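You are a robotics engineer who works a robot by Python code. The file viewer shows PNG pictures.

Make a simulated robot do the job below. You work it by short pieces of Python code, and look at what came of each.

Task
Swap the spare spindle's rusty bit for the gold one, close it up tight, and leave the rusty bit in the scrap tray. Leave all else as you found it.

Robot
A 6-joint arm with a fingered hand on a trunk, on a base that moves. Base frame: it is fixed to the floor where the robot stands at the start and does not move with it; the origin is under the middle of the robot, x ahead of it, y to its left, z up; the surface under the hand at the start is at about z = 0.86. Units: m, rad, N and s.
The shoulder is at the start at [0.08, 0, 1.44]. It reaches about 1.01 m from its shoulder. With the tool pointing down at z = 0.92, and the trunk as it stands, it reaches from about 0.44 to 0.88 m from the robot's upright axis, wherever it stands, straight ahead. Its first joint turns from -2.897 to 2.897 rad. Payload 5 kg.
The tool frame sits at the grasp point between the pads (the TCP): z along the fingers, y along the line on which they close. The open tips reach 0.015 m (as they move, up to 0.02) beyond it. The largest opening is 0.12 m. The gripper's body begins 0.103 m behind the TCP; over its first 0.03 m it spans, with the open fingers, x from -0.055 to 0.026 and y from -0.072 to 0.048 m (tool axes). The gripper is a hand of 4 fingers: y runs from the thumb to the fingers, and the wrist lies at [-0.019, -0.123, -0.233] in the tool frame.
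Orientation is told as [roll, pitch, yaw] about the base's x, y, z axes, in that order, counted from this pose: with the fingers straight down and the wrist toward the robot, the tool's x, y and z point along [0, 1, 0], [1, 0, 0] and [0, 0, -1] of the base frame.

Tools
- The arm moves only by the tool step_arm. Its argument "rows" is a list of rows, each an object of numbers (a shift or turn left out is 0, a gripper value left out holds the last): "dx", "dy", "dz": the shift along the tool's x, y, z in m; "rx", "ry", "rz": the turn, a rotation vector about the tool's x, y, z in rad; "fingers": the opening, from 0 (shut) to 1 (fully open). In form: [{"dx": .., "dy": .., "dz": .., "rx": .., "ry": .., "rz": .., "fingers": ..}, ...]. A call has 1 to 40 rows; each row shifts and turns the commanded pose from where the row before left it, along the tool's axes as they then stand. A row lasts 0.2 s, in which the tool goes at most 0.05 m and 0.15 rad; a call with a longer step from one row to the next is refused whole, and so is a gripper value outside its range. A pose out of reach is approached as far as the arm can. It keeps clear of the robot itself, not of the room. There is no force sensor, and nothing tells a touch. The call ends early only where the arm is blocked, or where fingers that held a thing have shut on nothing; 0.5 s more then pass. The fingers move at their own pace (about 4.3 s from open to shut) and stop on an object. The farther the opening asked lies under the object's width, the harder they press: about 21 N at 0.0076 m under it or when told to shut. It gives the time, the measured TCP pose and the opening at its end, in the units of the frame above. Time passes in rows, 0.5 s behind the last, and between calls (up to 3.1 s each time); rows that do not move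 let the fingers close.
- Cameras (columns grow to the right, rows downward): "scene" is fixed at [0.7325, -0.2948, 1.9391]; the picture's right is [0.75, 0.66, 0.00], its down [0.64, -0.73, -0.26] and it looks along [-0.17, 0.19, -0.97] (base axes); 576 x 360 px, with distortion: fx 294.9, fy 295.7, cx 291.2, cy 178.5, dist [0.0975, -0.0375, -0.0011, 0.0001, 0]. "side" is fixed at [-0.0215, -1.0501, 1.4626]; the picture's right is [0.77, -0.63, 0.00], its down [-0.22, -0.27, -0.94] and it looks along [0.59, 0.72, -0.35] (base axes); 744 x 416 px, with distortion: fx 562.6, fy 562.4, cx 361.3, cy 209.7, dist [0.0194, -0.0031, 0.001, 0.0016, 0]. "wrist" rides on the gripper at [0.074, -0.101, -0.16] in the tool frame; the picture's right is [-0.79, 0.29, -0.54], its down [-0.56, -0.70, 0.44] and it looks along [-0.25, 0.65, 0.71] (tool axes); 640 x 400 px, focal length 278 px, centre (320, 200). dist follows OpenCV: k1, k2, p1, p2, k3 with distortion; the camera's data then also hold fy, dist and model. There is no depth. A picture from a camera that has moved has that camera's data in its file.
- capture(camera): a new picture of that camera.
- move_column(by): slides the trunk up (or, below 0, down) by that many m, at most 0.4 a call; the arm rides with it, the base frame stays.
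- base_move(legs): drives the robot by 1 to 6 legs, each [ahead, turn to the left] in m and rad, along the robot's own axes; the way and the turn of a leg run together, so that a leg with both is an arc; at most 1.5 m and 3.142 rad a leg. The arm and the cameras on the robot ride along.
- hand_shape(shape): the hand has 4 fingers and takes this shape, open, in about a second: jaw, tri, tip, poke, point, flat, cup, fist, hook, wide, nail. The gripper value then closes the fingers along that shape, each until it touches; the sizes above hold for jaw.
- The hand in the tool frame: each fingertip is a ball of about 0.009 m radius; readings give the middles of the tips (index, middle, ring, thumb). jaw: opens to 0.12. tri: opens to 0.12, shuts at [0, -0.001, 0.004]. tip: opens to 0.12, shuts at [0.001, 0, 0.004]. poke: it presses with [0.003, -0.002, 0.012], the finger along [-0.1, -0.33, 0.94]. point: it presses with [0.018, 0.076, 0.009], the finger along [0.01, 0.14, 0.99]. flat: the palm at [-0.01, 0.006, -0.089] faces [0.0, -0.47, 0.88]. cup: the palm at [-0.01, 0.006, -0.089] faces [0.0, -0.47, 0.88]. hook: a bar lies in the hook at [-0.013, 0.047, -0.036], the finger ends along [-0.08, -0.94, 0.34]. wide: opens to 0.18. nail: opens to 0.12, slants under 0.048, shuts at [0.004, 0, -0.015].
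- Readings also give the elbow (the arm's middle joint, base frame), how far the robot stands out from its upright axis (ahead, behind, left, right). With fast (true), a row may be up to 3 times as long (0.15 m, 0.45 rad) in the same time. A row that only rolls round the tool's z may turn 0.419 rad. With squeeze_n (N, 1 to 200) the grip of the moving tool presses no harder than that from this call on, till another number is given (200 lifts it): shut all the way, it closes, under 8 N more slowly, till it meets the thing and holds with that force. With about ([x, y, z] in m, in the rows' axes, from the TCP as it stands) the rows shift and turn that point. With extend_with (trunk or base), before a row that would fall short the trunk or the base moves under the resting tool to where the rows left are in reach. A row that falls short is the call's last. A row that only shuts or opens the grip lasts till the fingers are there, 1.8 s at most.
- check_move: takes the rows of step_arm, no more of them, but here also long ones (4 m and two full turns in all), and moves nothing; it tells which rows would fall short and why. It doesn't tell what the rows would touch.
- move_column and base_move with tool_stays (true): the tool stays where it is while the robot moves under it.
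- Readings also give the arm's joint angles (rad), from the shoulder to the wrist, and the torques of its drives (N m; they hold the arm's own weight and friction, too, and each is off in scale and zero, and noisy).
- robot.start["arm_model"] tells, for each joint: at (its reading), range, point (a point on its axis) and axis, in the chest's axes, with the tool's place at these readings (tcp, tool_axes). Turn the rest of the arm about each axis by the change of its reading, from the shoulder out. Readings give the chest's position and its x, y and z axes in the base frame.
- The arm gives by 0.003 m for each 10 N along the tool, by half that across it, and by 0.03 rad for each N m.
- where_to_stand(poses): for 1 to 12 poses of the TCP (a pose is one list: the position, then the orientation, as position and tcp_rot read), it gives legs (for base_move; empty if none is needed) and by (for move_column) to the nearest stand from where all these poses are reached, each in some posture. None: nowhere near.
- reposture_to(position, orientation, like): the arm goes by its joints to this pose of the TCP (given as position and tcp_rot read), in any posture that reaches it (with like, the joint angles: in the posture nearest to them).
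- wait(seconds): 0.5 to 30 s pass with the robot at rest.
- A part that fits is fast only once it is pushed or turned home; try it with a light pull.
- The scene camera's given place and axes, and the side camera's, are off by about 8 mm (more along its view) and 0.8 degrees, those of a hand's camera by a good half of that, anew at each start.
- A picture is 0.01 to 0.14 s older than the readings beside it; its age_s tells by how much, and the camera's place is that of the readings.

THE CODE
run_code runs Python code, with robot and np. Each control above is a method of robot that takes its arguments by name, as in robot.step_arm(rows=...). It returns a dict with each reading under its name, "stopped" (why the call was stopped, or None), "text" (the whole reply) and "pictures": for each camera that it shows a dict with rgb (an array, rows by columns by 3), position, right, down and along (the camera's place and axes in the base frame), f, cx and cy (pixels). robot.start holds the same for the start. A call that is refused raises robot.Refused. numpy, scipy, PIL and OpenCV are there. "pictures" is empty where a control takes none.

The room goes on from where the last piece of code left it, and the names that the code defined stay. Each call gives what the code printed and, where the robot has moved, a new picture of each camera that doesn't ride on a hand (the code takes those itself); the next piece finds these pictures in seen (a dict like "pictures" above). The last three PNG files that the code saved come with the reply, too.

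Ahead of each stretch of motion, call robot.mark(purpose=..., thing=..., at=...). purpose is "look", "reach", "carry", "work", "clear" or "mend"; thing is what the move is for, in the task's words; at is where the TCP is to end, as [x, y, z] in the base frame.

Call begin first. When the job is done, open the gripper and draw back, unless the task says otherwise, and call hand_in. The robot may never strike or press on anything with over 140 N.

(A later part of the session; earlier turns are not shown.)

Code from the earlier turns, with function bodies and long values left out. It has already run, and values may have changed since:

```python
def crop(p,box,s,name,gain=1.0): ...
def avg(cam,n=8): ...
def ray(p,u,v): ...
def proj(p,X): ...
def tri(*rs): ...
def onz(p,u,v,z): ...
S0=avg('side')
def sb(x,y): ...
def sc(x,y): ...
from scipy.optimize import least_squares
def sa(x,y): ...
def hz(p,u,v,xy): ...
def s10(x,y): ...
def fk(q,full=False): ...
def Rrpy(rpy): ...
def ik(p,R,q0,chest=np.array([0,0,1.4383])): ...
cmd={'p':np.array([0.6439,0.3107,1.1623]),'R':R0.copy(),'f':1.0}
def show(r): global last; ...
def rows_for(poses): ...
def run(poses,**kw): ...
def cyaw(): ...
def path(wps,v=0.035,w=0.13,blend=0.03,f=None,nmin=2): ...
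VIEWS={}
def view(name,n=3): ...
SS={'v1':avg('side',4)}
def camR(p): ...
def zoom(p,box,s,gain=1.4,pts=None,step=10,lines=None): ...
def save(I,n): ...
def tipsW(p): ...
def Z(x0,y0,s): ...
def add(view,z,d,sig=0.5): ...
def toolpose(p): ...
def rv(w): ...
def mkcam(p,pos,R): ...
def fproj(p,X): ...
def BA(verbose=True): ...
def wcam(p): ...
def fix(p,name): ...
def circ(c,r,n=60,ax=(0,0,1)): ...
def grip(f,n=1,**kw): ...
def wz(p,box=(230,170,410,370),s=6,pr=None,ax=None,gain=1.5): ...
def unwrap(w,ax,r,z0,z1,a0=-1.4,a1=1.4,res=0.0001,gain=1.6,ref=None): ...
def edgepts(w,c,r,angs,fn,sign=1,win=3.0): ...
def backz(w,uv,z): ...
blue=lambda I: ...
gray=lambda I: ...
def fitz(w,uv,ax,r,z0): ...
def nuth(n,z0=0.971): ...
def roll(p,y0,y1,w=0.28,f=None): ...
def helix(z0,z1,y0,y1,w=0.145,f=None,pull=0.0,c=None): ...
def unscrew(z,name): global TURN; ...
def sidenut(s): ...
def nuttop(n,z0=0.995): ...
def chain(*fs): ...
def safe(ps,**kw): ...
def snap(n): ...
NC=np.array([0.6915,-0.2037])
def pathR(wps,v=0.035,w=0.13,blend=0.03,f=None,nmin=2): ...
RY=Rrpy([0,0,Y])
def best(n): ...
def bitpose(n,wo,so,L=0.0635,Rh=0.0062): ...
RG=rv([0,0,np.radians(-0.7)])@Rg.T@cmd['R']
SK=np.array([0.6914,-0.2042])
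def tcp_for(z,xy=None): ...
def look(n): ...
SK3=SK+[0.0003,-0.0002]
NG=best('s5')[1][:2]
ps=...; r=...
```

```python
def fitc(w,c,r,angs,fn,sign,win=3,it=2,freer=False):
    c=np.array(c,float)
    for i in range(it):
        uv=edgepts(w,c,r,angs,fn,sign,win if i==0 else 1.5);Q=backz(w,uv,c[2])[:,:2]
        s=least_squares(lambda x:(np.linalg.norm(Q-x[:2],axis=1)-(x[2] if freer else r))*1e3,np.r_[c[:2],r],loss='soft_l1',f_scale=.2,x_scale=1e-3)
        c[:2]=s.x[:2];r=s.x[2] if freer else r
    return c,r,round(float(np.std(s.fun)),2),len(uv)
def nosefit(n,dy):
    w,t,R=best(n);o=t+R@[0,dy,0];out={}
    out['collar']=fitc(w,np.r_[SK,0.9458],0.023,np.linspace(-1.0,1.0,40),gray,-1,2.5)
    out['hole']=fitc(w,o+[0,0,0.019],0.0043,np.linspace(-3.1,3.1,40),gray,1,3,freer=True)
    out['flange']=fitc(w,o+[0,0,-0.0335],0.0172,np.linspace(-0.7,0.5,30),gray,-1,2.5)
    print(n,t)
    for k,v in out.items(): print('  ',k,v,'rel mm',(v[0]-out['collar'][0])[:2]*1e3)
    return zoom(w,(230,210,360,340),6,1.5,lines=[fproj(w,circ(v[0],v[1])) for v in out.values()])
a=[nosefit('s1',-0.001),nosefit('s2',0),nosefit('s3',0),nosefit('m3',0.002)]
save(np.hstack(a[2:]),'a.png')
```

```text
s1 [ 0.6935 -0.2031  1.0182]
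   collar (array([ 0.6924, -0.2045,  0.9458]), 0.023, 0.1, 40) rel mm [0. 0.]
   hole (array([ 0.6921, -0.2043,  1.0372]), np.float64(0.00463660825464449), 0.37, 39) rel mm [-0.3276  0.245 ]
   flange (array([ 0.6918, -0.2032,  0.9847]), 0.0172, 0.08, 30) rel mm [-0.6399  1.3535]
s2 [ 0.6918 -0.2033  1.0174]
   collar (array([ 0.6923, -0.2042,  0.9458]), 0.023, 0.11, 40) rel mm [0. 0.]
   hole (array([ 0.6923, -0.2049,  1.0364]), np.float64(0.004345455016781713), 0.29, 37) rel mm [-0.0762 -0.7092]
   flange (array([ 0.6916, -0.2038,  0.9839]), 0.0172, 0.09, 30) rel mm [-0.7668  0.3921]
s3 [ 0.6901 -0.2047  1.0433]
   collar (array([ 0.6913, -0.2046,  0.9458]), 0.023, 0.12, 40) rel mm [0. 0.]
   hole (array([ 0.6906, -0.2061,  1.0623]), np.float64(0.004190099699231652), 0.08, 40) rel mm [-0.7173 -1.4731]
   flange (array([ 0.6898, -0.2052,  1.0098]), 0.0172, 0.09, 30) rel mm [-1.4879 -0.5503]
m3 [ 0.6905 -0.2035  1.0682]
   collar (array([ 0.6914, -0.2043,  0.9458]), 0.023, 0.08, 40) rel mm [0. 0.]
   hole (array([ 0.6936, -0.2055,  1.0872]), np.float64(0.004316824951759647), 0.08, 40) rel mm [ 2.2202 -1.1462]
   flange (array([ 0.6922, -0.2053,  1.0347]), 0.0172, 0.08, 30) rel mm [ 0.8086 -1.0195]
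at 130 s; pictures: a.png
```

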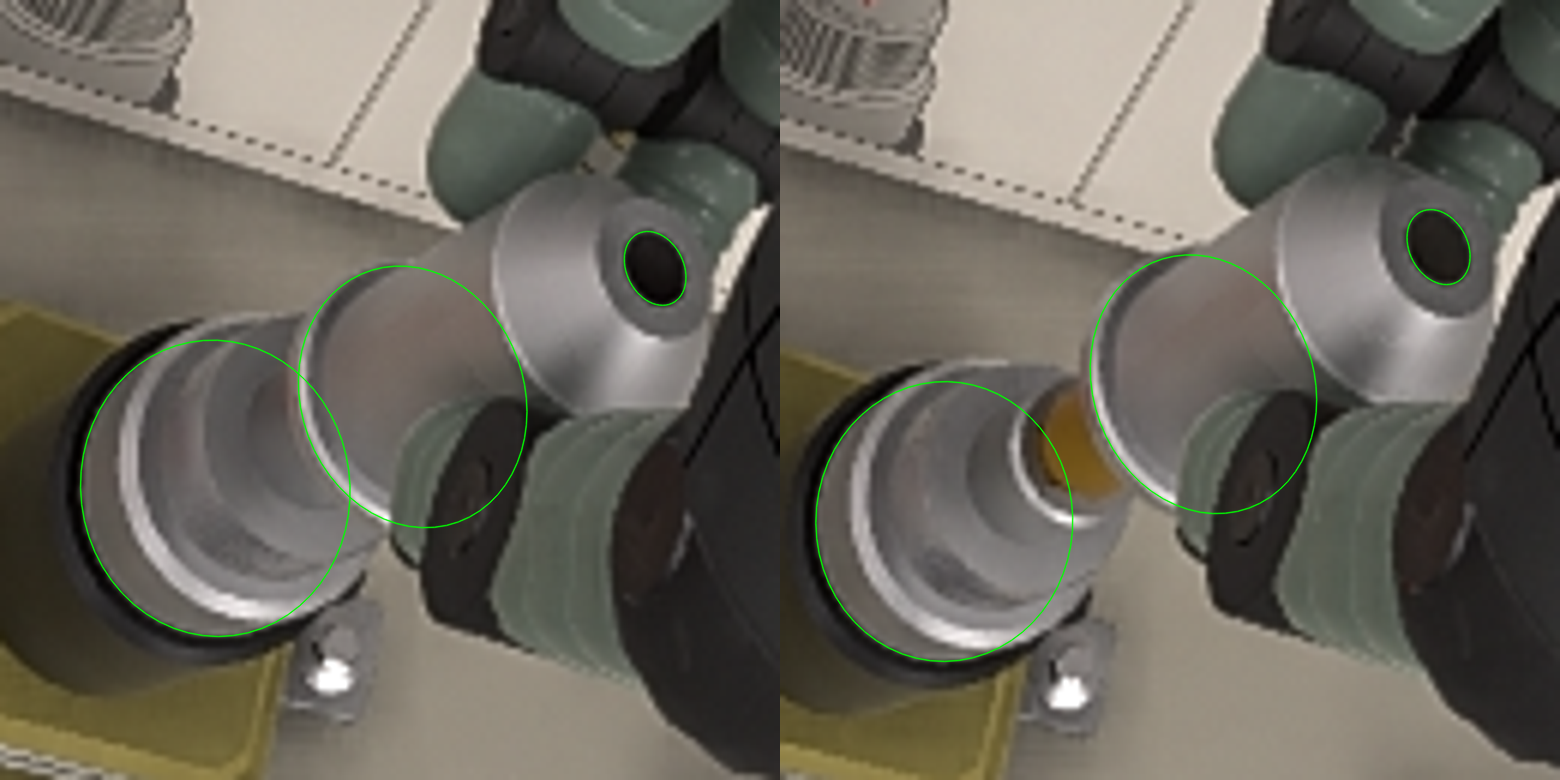

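```python
N2=NC+[-0.0010,0.0008]
r=run(pathR([((*N2,1.058),RY),((*N2,1.039),RY)],v=0.008));snap('m4')
a=nosefit('m4',0.002);save(a,'a.png')
save(np.hstack([zoom(SS[n],(345,195,391,255),16,1.7) for n in ['s2','m4']]),'b.png')
```

```text
t 131.9 stopped None pos [0.6902, -0.2018, 1.0388] rot [0.0, 0.0, -0.299] w 0.0236
  cmd [ 0.6905 -0.2029  1.039 ] [ 0.   0.  -0.3] err mm [-0.3  1.1 -0.2]
  tips [[0.0112, 0.0197, 0.0044], [-0.011, 0.0212, 0.0036], [-0.0331, -0.0053, -0.0771], [0.0, -0.0201, 0.0029]]
  q [0.361, 0.49, 0.0, 1.726, 0.038, -1.571, -0.051] tau [-0.07, 19.6, -1.46, 8.7, 0.33, 1.5, 0.07] chest [0.0004, -0.0004, 1.4386]
  camtcp [ 0.6907 -0.2024  1.0391] fk [ 0.6907 -0.2019  1.0383]
m4 [ 0.6905 -0.202   1.0387]
   collar (array([ 0.6924, -0.2046,  0.9458]), 0.023, 0.12, 40) rel mm [0. 0.]
   hole (array([ 0.6936, -0.204 ,  1.0577]), np.float64(0.004296852650593559), 0.07, 40) rel mm [1.1818 0.6312]
   flange (array([ 0.6922, -0.2039,  1.0052]), 0.0172, 0.09, 30) rel mm [-0.1496  0.6891]
at 132 s; pictures: scene, side, a.png, b.png
```

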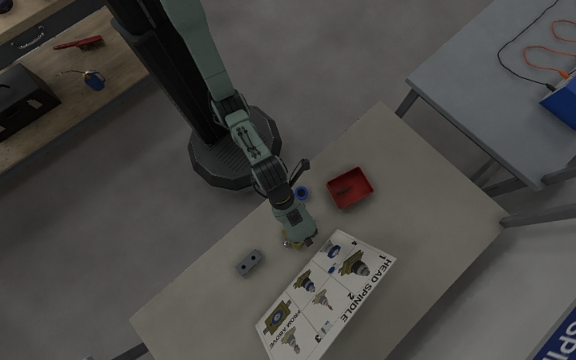

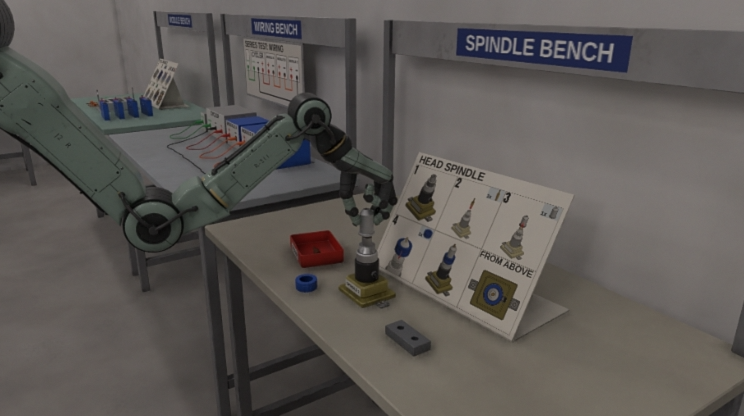

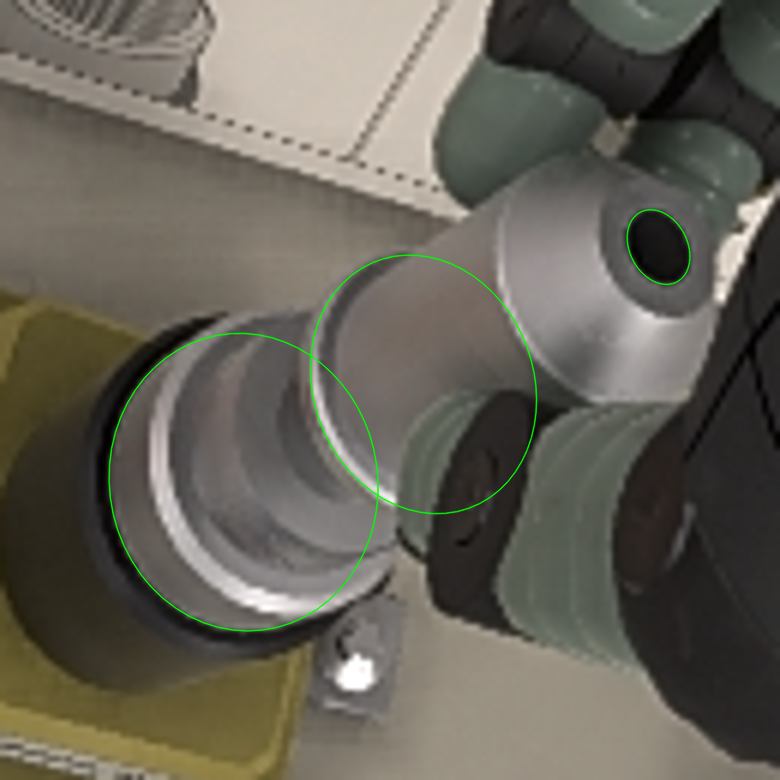

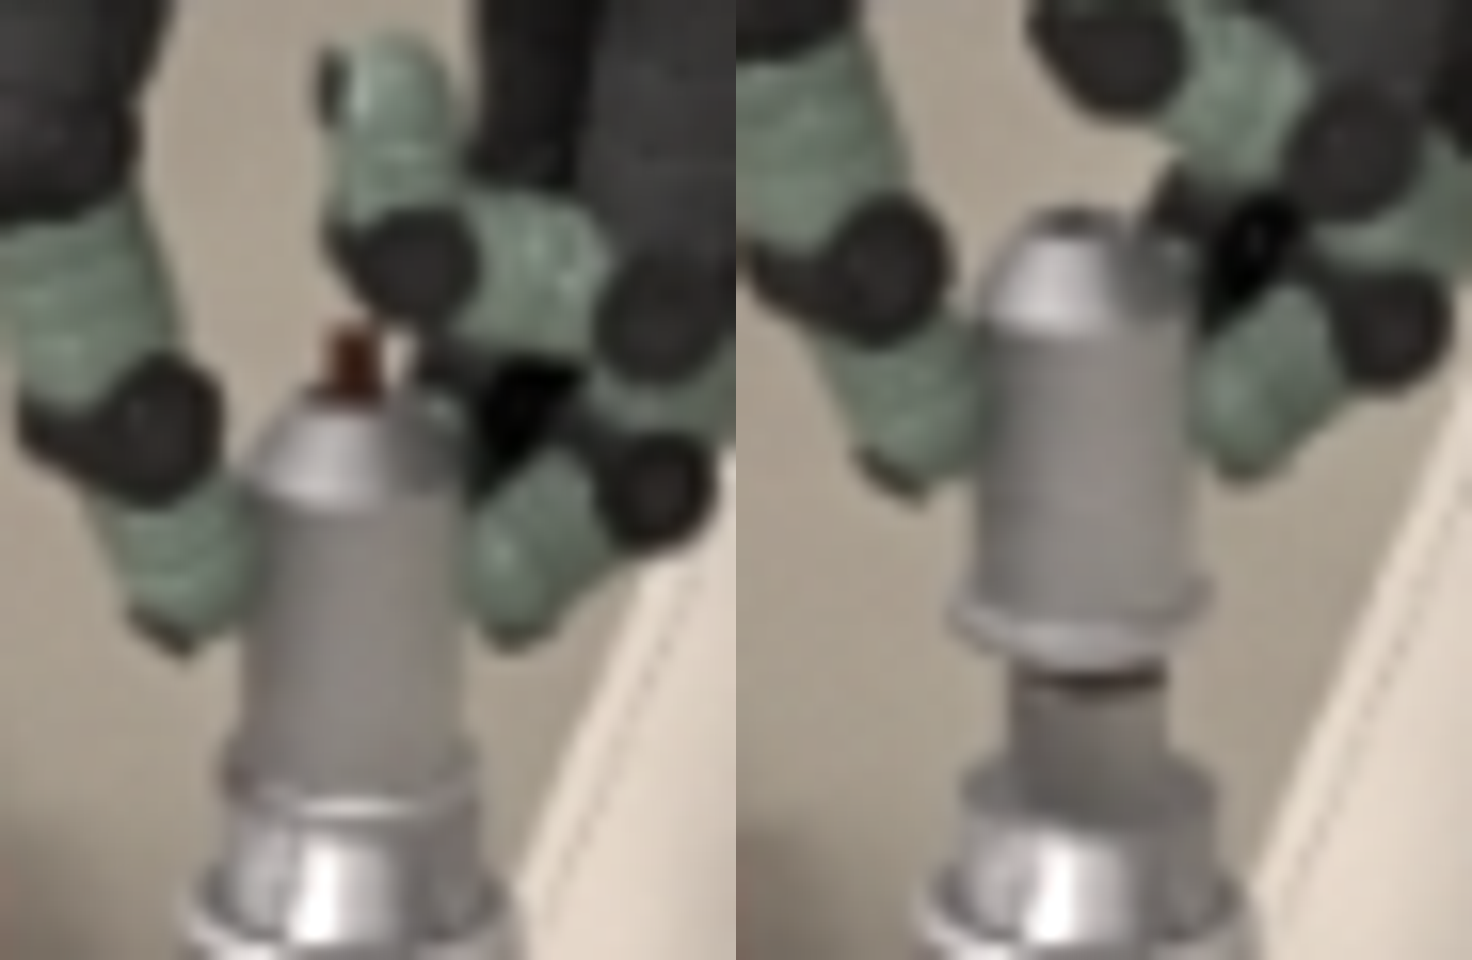

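```python
N3=N2+[0.0001,-0.0010];RN=rv([0.77*0.015,-0.63*0.015,0])@RY
r=run([(np.r_[N3,1.038],RN,None),(np.r_[N3,1.0365],RN,None),(np.r_[N3,1.034],RN,None),(np.r_[N3,1.031],RN,None),(np.r_[N3,1.029],RN,None)]);snap('m5')
a=nosefit('m5',0.002);save(a,'a.png')
save(np.hstack([zoom(SS[n],(345,195,391,255),16,1.7) for n in ['s2','m5']]),'b.png')
```

```text
t 133.2 stopped None pos [0.6898, -0.203, 1.0282] rot [0.013, -0.007, -0.297] w 0.0236
  cmd [ 0.6906 -0.2039  1.029 ] [ 0.0138 -0.0056 -0.3   ] err mm [-0.8  0.9 -0.8]
  tips [[0.0112, 0.0197, 0.0044], [-0.011, 0.0212, 0.0036], [-0.0331, -0.0053, -0.0771], [0.0, -0.0201, 0.0029]]
  q [0.37, 0.475, 0.0, 1.716, 0.054, -1.541, -0.051] tau [-0.29, 19.1, -1.12, 9.58, 0.27, 1.6, 0.11] chest [0.0005, -0.0005, 1.4386]
  camtcp [ 0.6907 -0.203   1.0288] fk [ 0.6905 -0.2036  1.0285]
m5 [ 0.6903 -0.2032  1.0285]
   collar (array([ 0.6918, -0.2042,  0.9458]), 0.023, 0.11, 40) rel mm [0. 0.]
   hole (array([ 0.6932, -0.2053,  1.0475]), np.float64(0.004323627124431731), 0.07, 40) rel mm [ 1.4087 -1.1282]
   flange (array([ 0.6923, -0.2048,  0.995 ]), 0.0172, 0.07, 30) rel mm [ 0.5009 -0.6358]
at 133 s; pictures: scene, side, a.png, b.png
```

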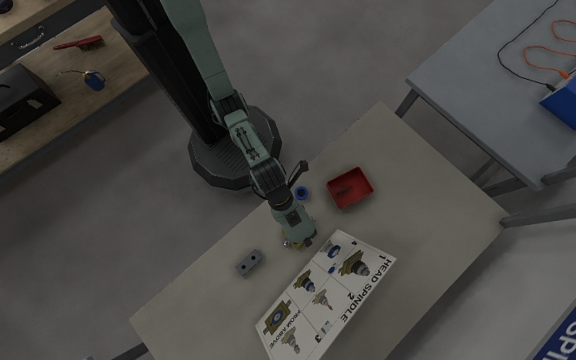

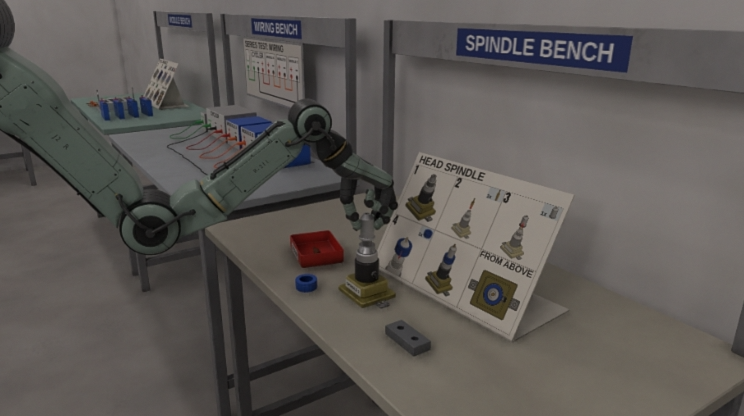

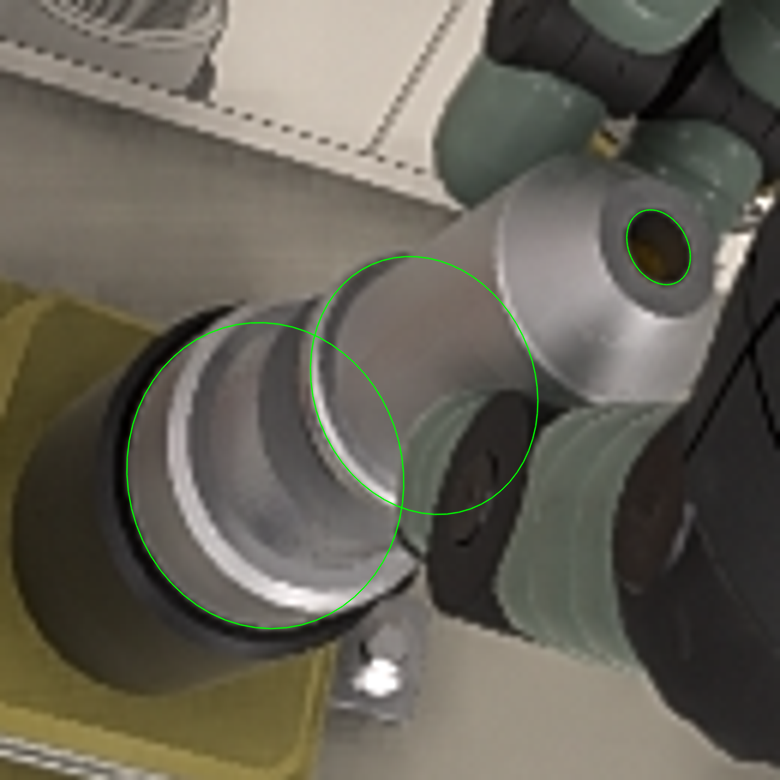

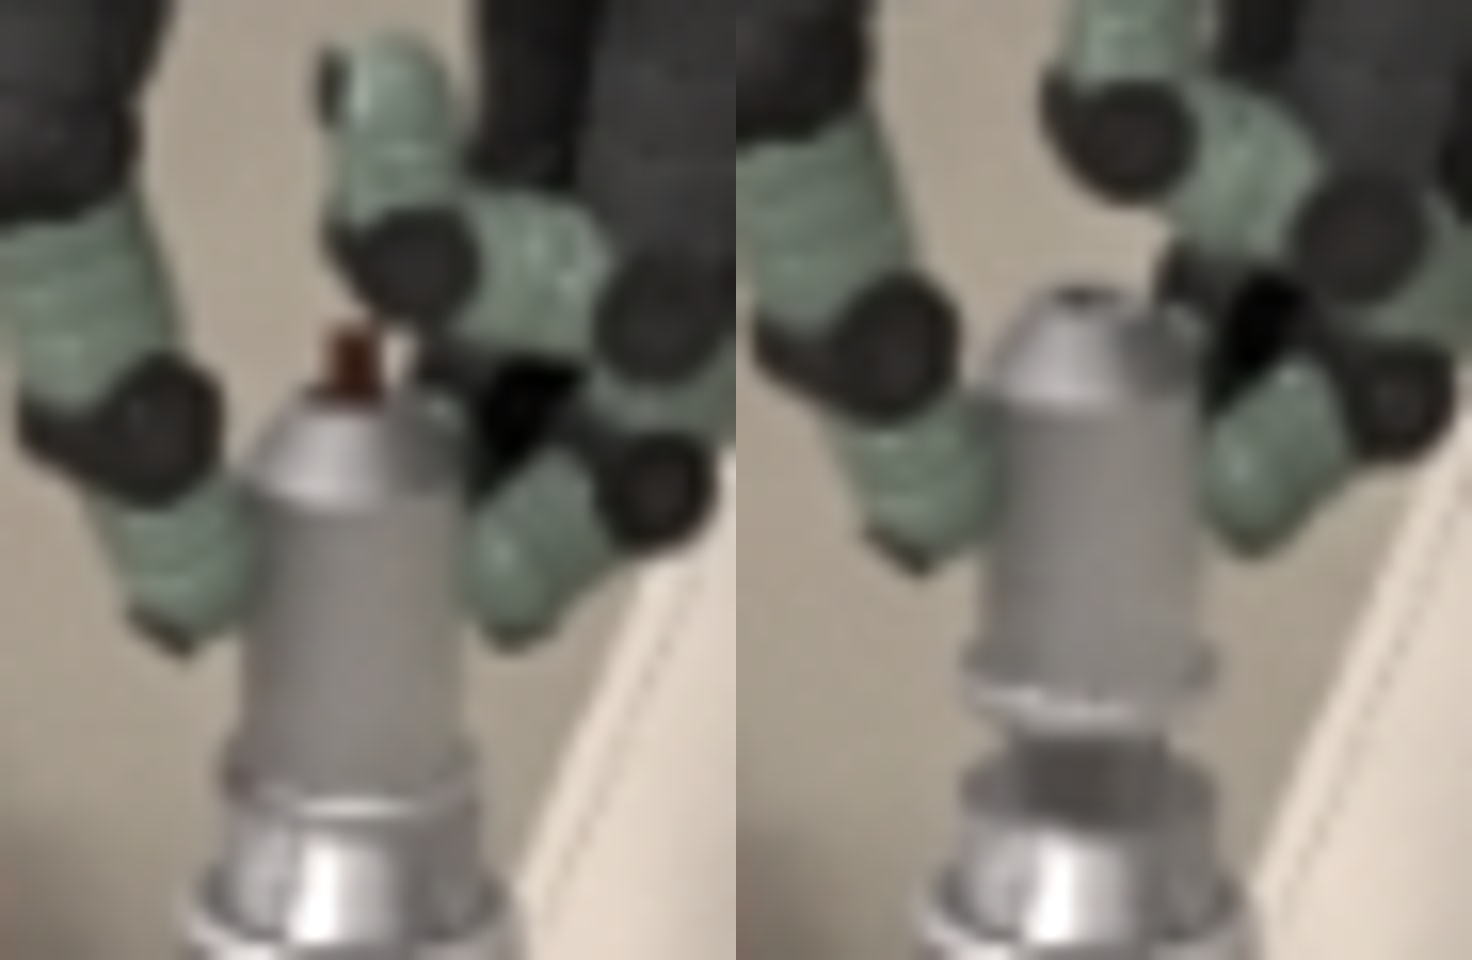

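```python
r=run(pathR([((*N3,1.0137),RN)],v=0.004));snap('m6')
save(np.hstack([wz(VIEWS[n],(240,210,360,340),7) for n in ['s2','m6']]),'a.png')
save(np.hstack([zoom(SS[n],(345,195,391,255),16,1.7) for n in ['s2','m6']]),'b.png')
print(best('n2')[1],best('n3')[1])
```

```text
t 134.5 stopped None pos [0.6908, -0.2026, 1.0148] rot [0.013, -0.008, -0.297] w 0.0236
  cmd [ 0.6906 -0.2039  1.0137] [ 0.0138 -0.0056 -0.3   ] err mm [0.2 1.3 1.1]
  tips [[0.0116, 0.0184, 0.0038], [-0.011, 0.0212, 0.0036], [-0.0331, -0.0053, -0.0771], [0.0, -0.0201, 0.0029]]
  q [0.37, 0.459, 0.0, 1.695, 0.056, -1.503, -0.054] tau [0.52, 17.54, -1.76, 8.05, 0.3, 1.33, 0.07] chest [0.0, -0.0003, 1.4387]
  camtcp [ 0.69   -0.2042  1.0153] fk [ 0.6907 -0.2032  1.0141]
[ 0.6051 -0.0954  0.8788] [ 0.6052 -0.0954  0.8773]
at 135 s; pictures: scene, side, a.png, b.png
```

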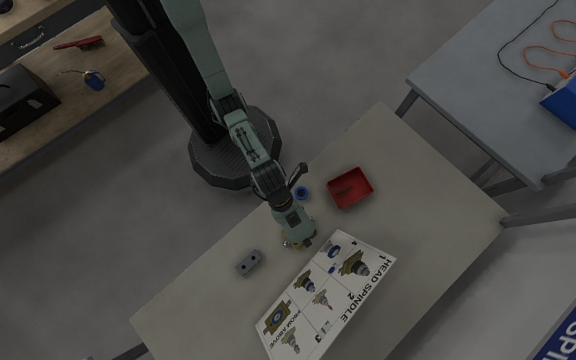

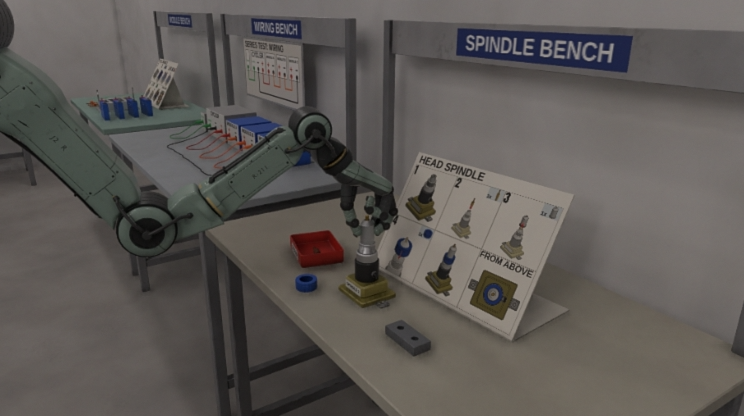

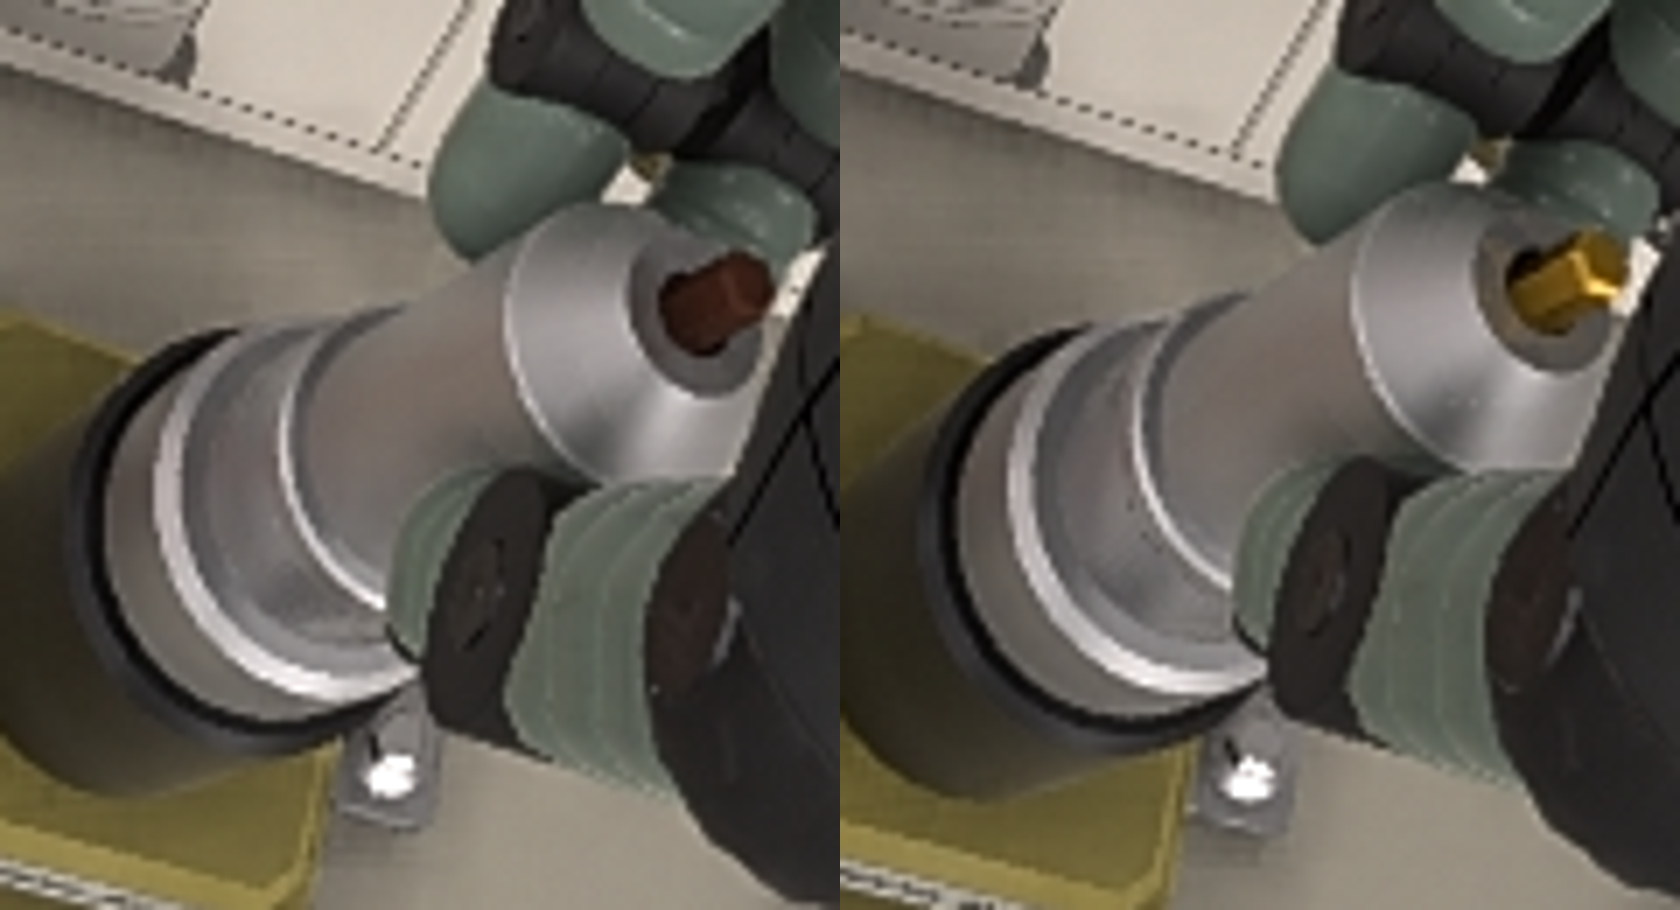

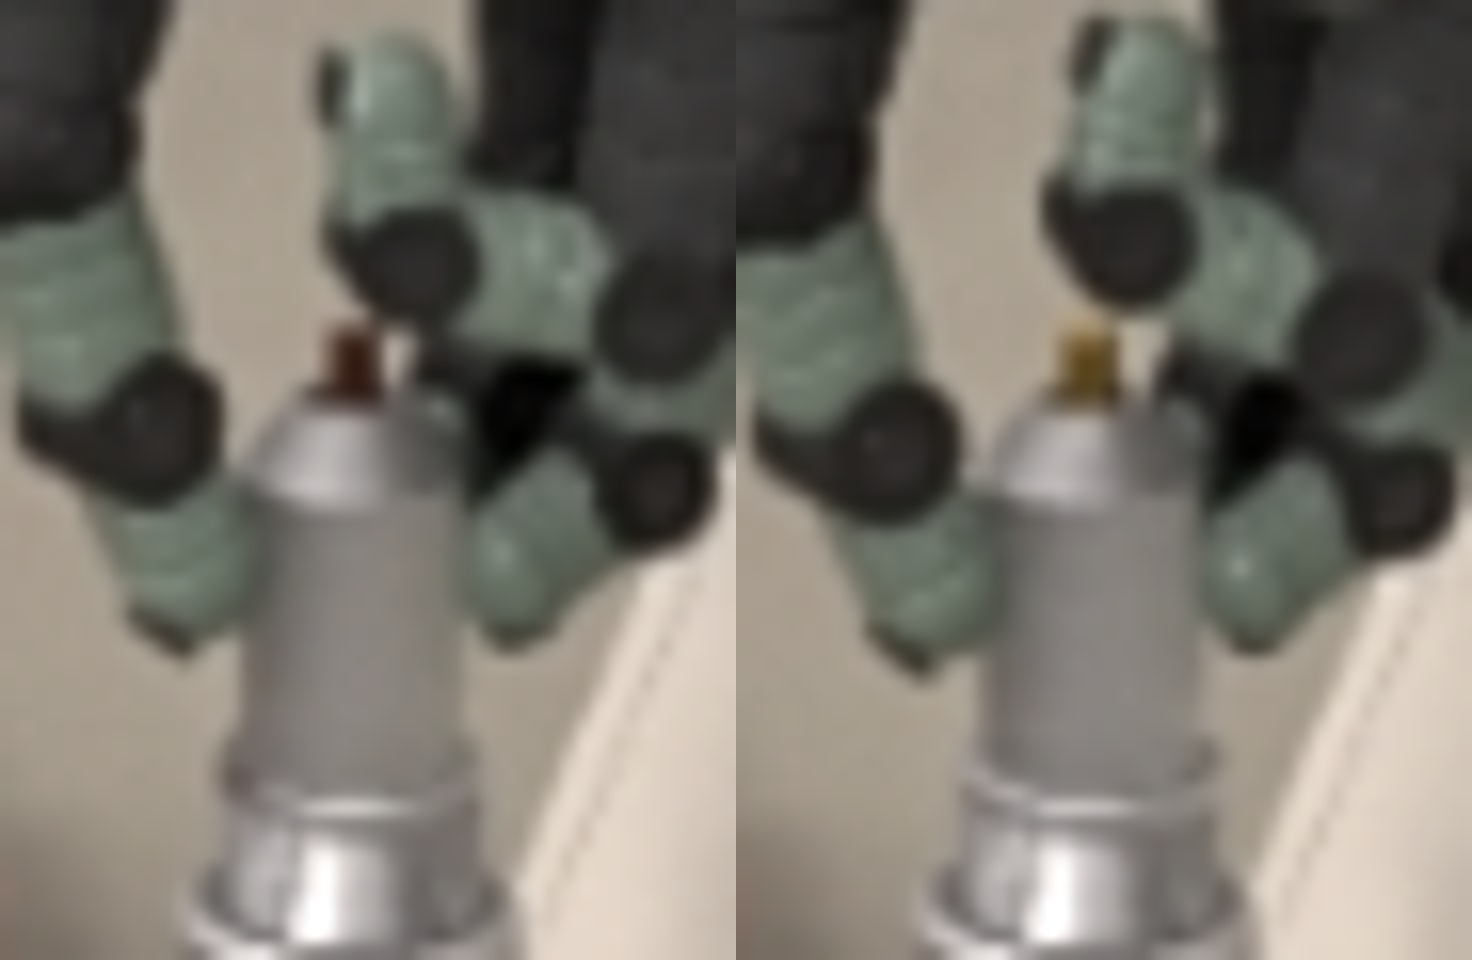

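```python
robot.mark(purpose='clear',thing='silver nose of the spare spindle',at=[0.6906,-0.2035,1.015])
r=grip(0.38);snap('m7')
robot.mark(purpose='reach',thing='blue nut of the spare spindle',at=[0.605,-0.095,0.878])
cmd['p']=best('m7')[1]
R3=Rrpy([0,0,0.3]);UG=np.array([0.6052,-0.0950])
ps=chain(lambda:pathR([((0.6906,-0.2035,1.088),RY),((0.615,-0.11,1.075),Rrpy([0,0,0.1])),((*UG,0.97),R3),((*UG,0.895),R3)],v=0.028,blend=0.022),lambda:pathR([((*UG,0.8782),R3)],v=0.01))
ps=[(a,b,0.56 if k>1 else None) for k,(a,b,c) in enumerate(ps)]
r=safe(ps);snap('o1');print(best('o1')[1])
save(np.hstack([wz(VIEWS[n],(260,200,370,320),7) for n in ['n2','o1']]),'a.png')
save(np.hstack([zoom(SS[n],(345,205,391,265),14,1.7) for n in ['n1','o1']]),'b.png')
```

```text
t 136.0 stopped None pos [0.6904, -0.2032, 1.0154] rot [0.013, -0.007, -0.297] w 0.0452
  cmd [ 0.6906 -0.2039  1.0137] [ 0.0138 -0.0056 -0.3   ] err mm [-0.2  0.7  1.7]
  tips [[0.0111, 0.0321, 0.0051], [-0.0108, 0.0329, 0.0051], [-0.0326, -0.0084, -0.067], [-0.0003, -0.0321, 0.0032]]
  q [0.37, 0.457, 0.0, 1.693, 0.056, -1.501, -0.054] tau [0.2, 19.2, -1.42, 9.16, 0.31, 1.42, -0.02] chest [0.0004, -0.0004, 1.4386]
  camtcp [ 0.6907 -0.2053  1.0143] fk [ 0.6906 -0.2031  1.0121]
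t 139.7 stopped None pos [0.6038, -0.0937, 0.8788] rot [-0.002, -0.001, 0.301] w 0.0665
  cmd [ 0.6052 -0.095   0.8782] [0.  0.  0.3] err mm [-1.4  1.3  0.6]
  tips [[0.011, 0.0426, 0.0046], [-0.0111, 0.043, 0.005], [-0.0333, -0.0083, -0.0648], [0.0001, -0.0444, 0.003]]
  q [0.346, 0.161, 0.0, 1.721, 0.379, -1.358, -0.628] tau [0.33, 13.05, -0.89, 10.22, 1.01, 1.13, 0.05] chest [0.0003, -0.0003, 1.4386]
  camtcp [ 0.6048 -0.0939  0.8786] fk [ 0.6044 -0.0944  0.8771]
[ 0.6043 -0.094   0.8782]
at 140 s; pictures: scene, side, a.png, b.png
```

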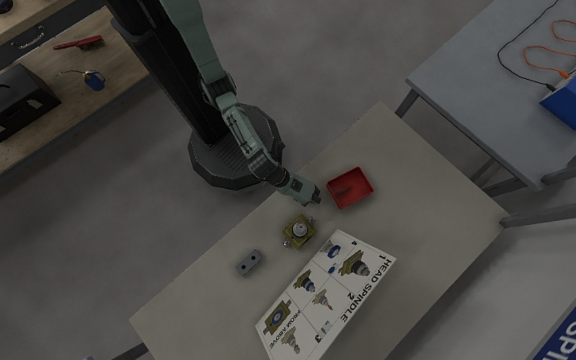

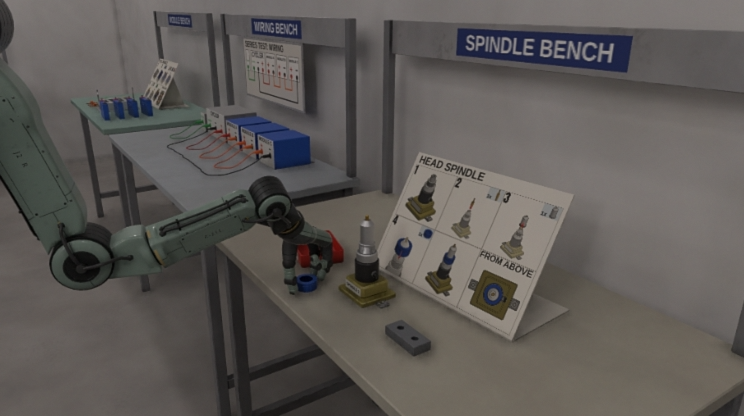

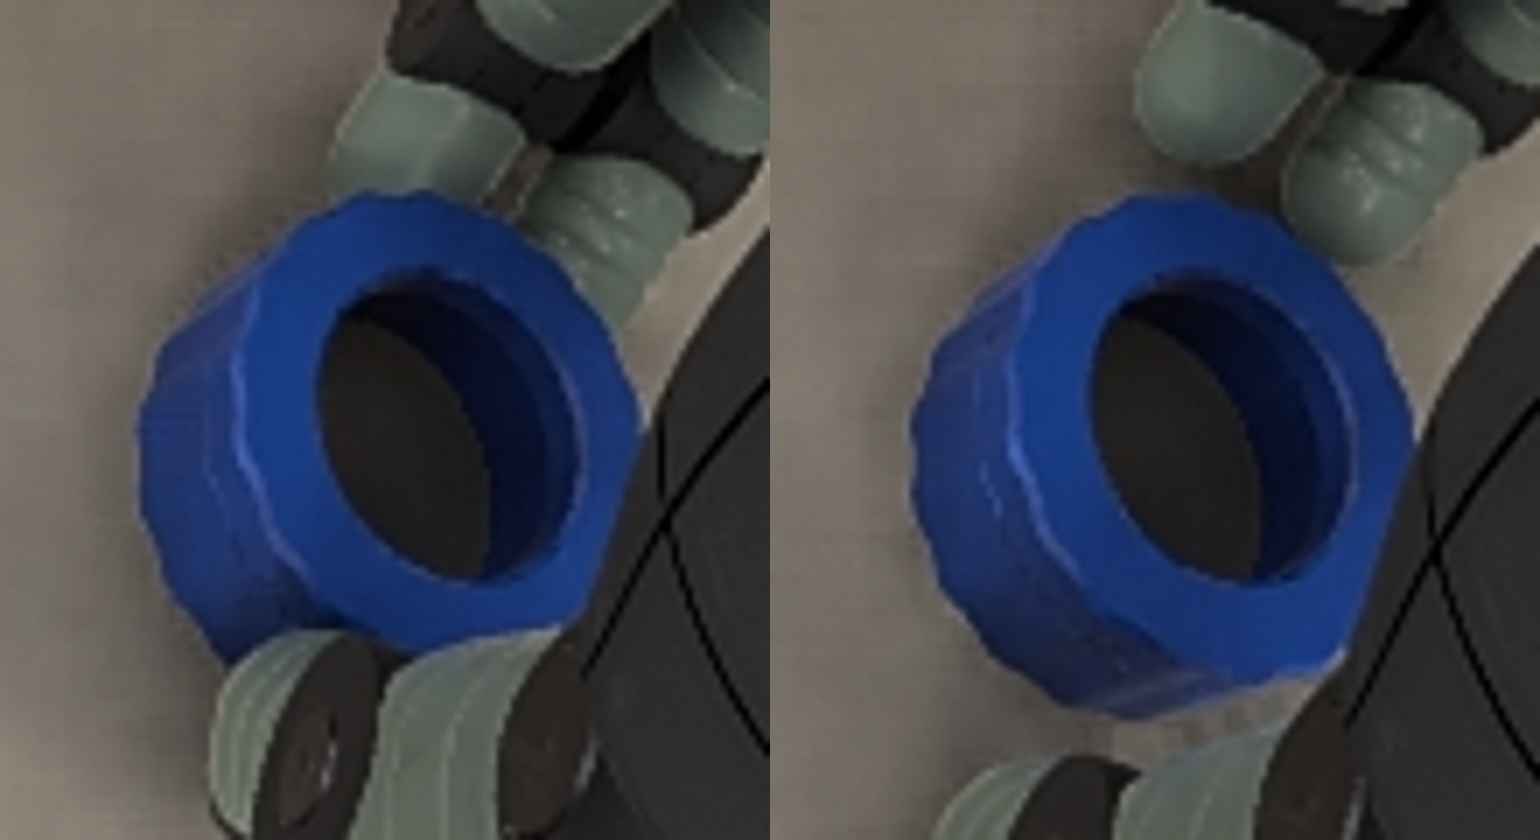

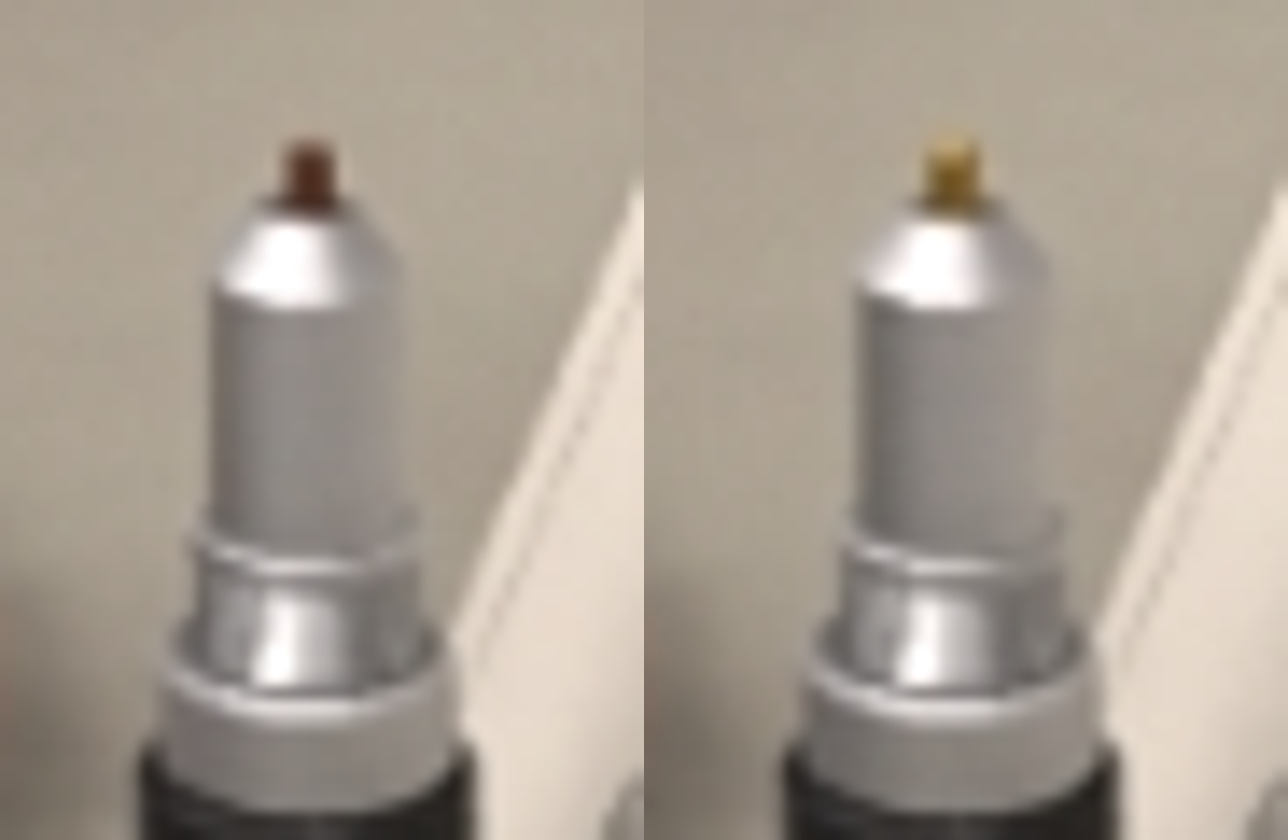

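```python
r=grip(0.28,squeeze_n=200);snap('o2')
robot.mark(purpose='carry',thing='blue nut of the spare spindle',at=[0.692,-0.204,0.994])
if 0.038<r['width']<0.047:
    cmd['p']=(best('o1')[1]+best('o2')[1])/2
    UC=np.array([0.6920,-0.2043])
    ps=chain(lambda:path([(*UG,0.97,0.45),(0.615,-0.108,1.085,0.75),(*UC,1.09,1.1),(*UC,1.06,1.25)],v=0.028,blend=0.02),lambda:path([(*UC,1.036,1.3)],v=0.009))
    r=safe(ps);snap('o3');print(best('o3')[1],best('l1')[1],best('u6b')[1])
    save(np.hstack([wz(VIEWS[n],(245,210,365,340),7) for n in ['l1','o3']]),'a.png')
    save(np.hstack([zoom(SS[n],(345,200,391,265),14,1.7) for n in ['l1','o3']]),'b.png')
```

```text
t 141.2 stopped None pos [0.6037, -0.0937, 0.8788] rot [-0.002, -0.001, 0.301] w 0.0409
  cmd [ 0.6052 -0.095   0.8782] [0.  0.  0.3] err mm [-1.5  1.3  0.6]
  tips [[0.0114, 0.0287, 0.0049], [-0.012, 0.0292, 0.0049], [-0.0334, -0.0083, -0.0722], [-0.0002, -0.0313, 0.0033]]
  q [0.346, 0.161, 0.0, 1.723, 0.379, -1.356, -0.628] tau [0.07, 13.49, -1.03, 9.63, 1.0, 1.04, 0.11] chest [0.0004, -0.0004, 1.4386]
  camtcp [ 0.6047 -0.094   0.8787] fk [ 0.6053 -0.0948  0.8781]
t 145.3 stopped None pos [0.6934, -0.2038, 1.0346] rot [-0.004, 0.004, 1.298] w 0.0398
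  cmd [ 0.692  -0.2043  1.036 ] [0.  0.  1.3] err mm [ 1.4  0.5 -1.4]
  tips [[0.0115, 0.0293, 0.0048], [-0.0106, 0.0283, 0.0049], [-0.033, -0.0043, -0.0781], [-0.0003, -0.032, 0.0035]]
  q [0.501, 0.901, 0.0, 0.937, 0.67, -1.915, -1.59] tau [0.52, 24.71, -1.28, 8.98, 1.5, -0.21, 0.19] chest [0.0005, -0.0005, 1.4386]
  camtcp [ 0.6935 -0.2046  1.0353] fk [ 0.6935 -0.2053  1.0353]
[ 0.6934 -0.2046  1.0351] [ 0.6922 -0.2036  1.0048] [ 0.6924 -0.2048  0.9953]
at 145 s; pictures: scene, side, a.png, b.png
```

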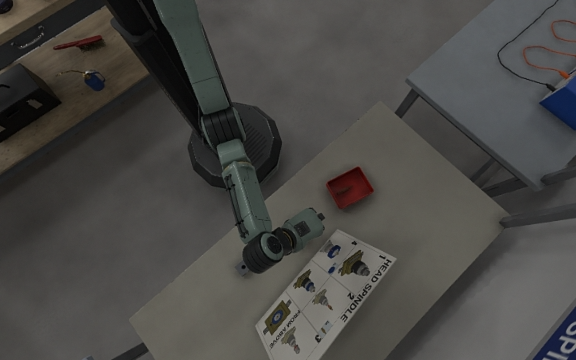

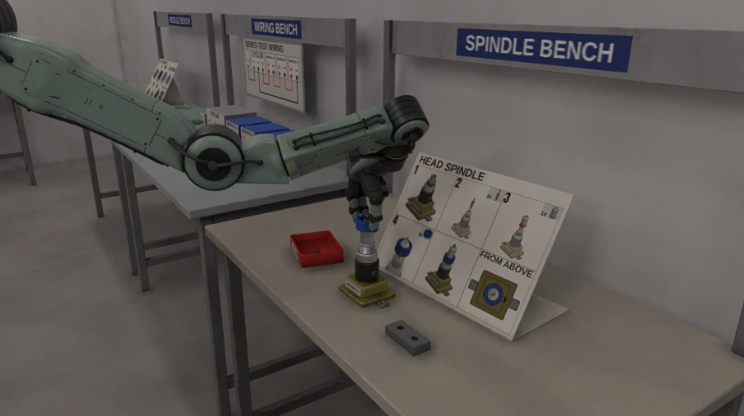

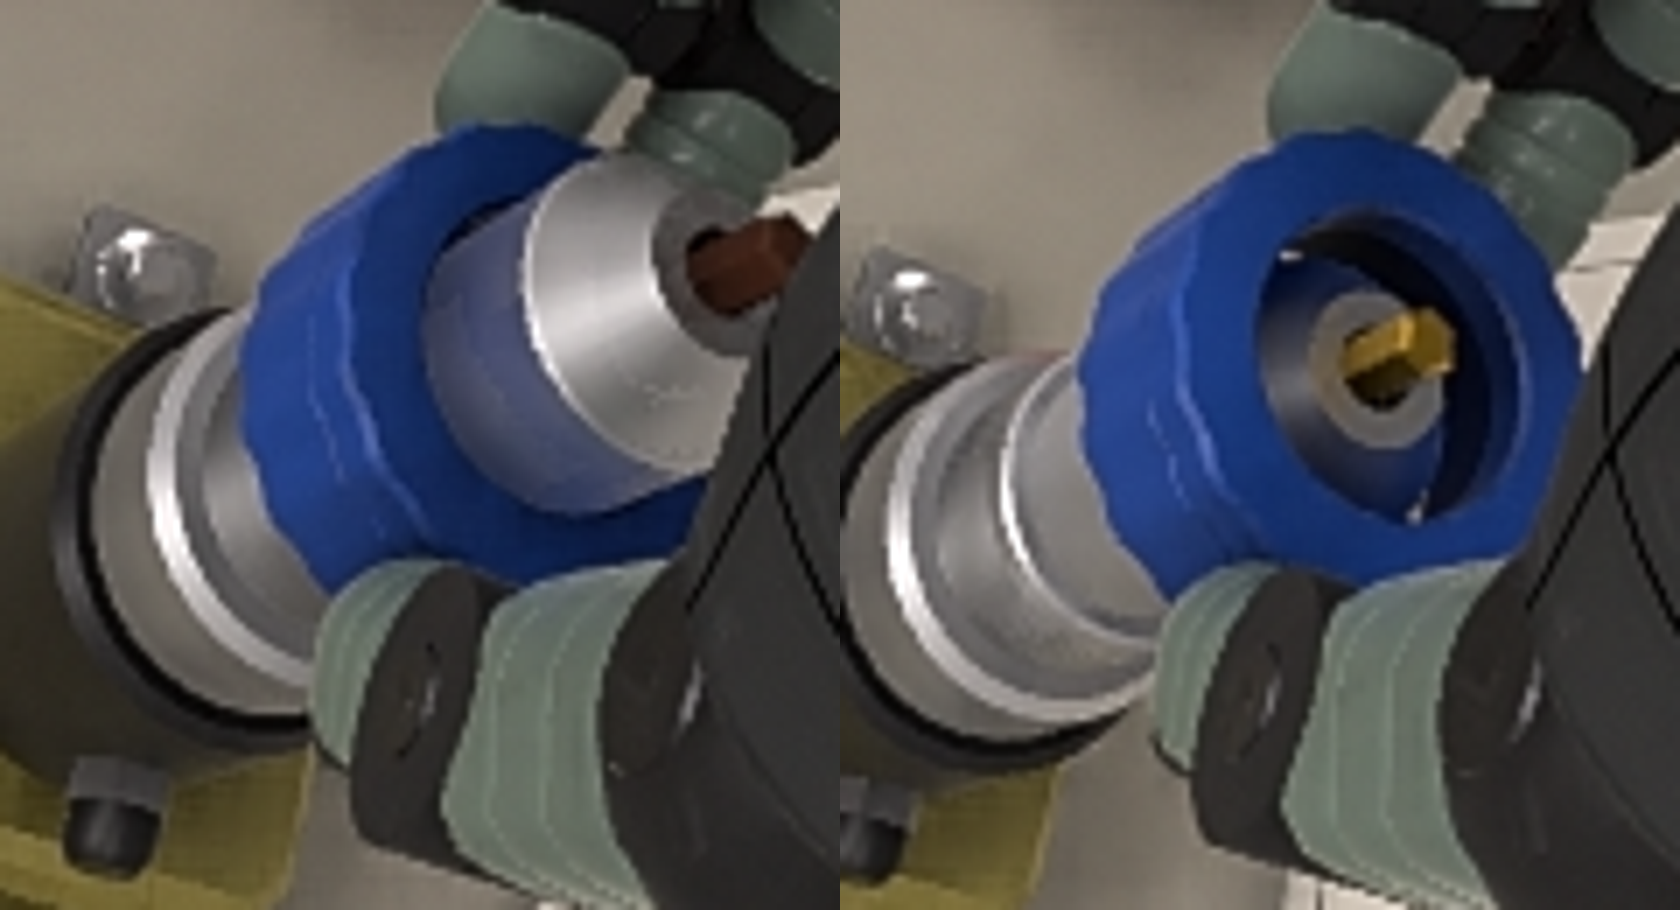

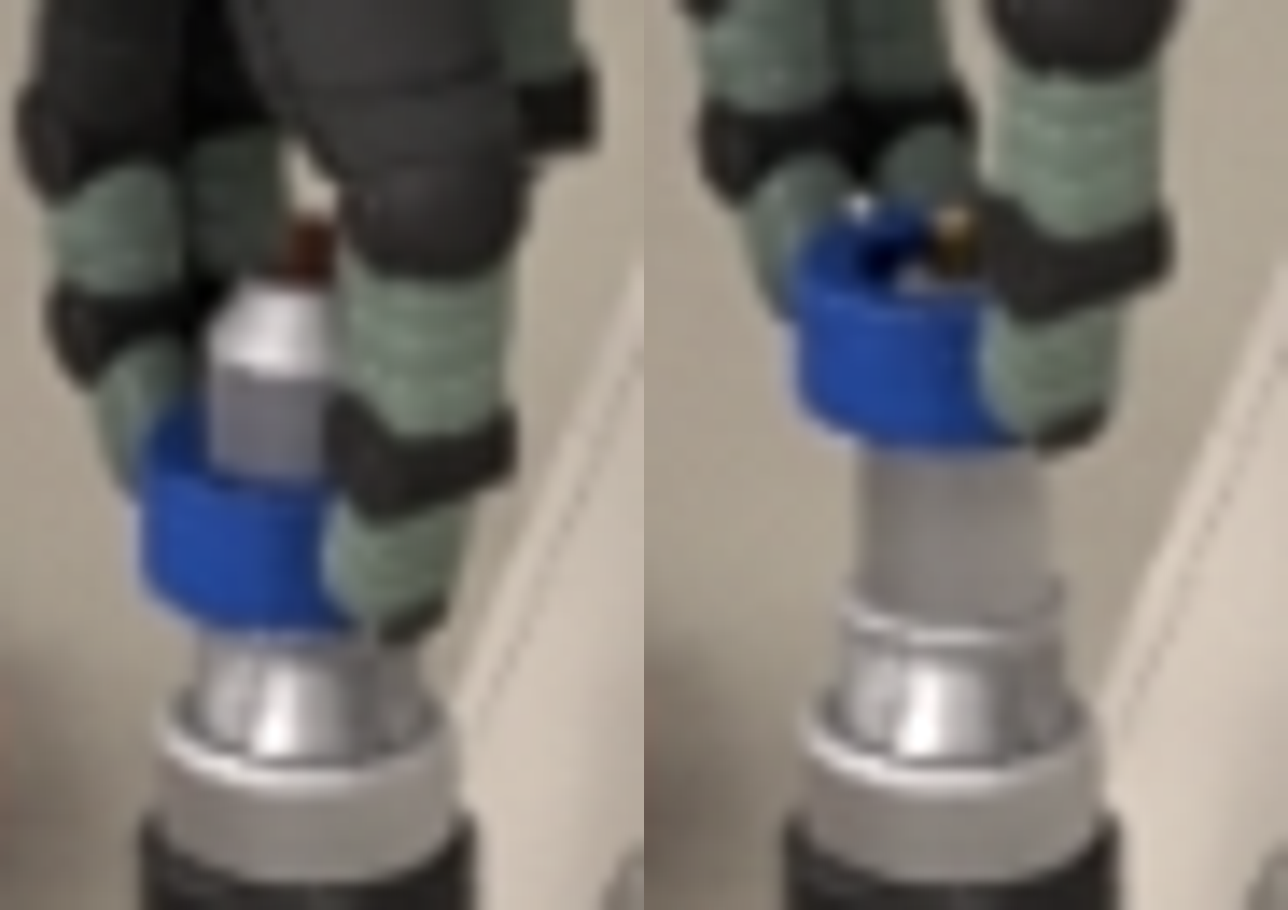

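```python
U2=UC+[-0.0006,0.0001]
r=run(path([(*U2,1.03,1.3),(*U2,0.9945,1.3)],v=0.005));snap('o4');print(best('o4')[1],(sidenut(S0)-sidenut(SS['o4']))*2.3)
save(np.hstack([wz(VIEWS[n],(245,210,365,340),7) for n in ['u6b','o4']]),'a.png')
save(np.hstack([zoom(SS[n],(345,200,391,265),14,1.7) for n in ['u6','o4']]),'b.png')
```

```text
t 147.6 stopped None pos [0.6925, -0.204, 0.9947] rot [-0.004, 0.003, 1.298] w 0.0402
  cmd [ 0.6914 -0.2042  0.9945] [0.  0.  1.3] err mm [1.1 0.2 0.2]
  tips [[0.0113, 0.0291, 0.0047], [-0.0122, 0.029, 0.0048], [-0.033, -0.0043, -0.0781], [-0.0003, -0.032, 0.0035]]
  q [0.501, 0.881, 0.0, 0.853, 0.651, -1.834, -1.656] tau [0.12, 24.61, -1.27, 8.38, 1.56, -0.12, 0.05] chest [0.0006, -0.0006, 1.4387]
  camtcp [ 0.6907 -0.2052  0.9937] fk [ 0.6925 -0.2046  0.9933]
[ 0.6919 -0.2046  0.9939] [6.2384 5.8303]
at 148 s; pictures: scene, side, a.png, b.png
```

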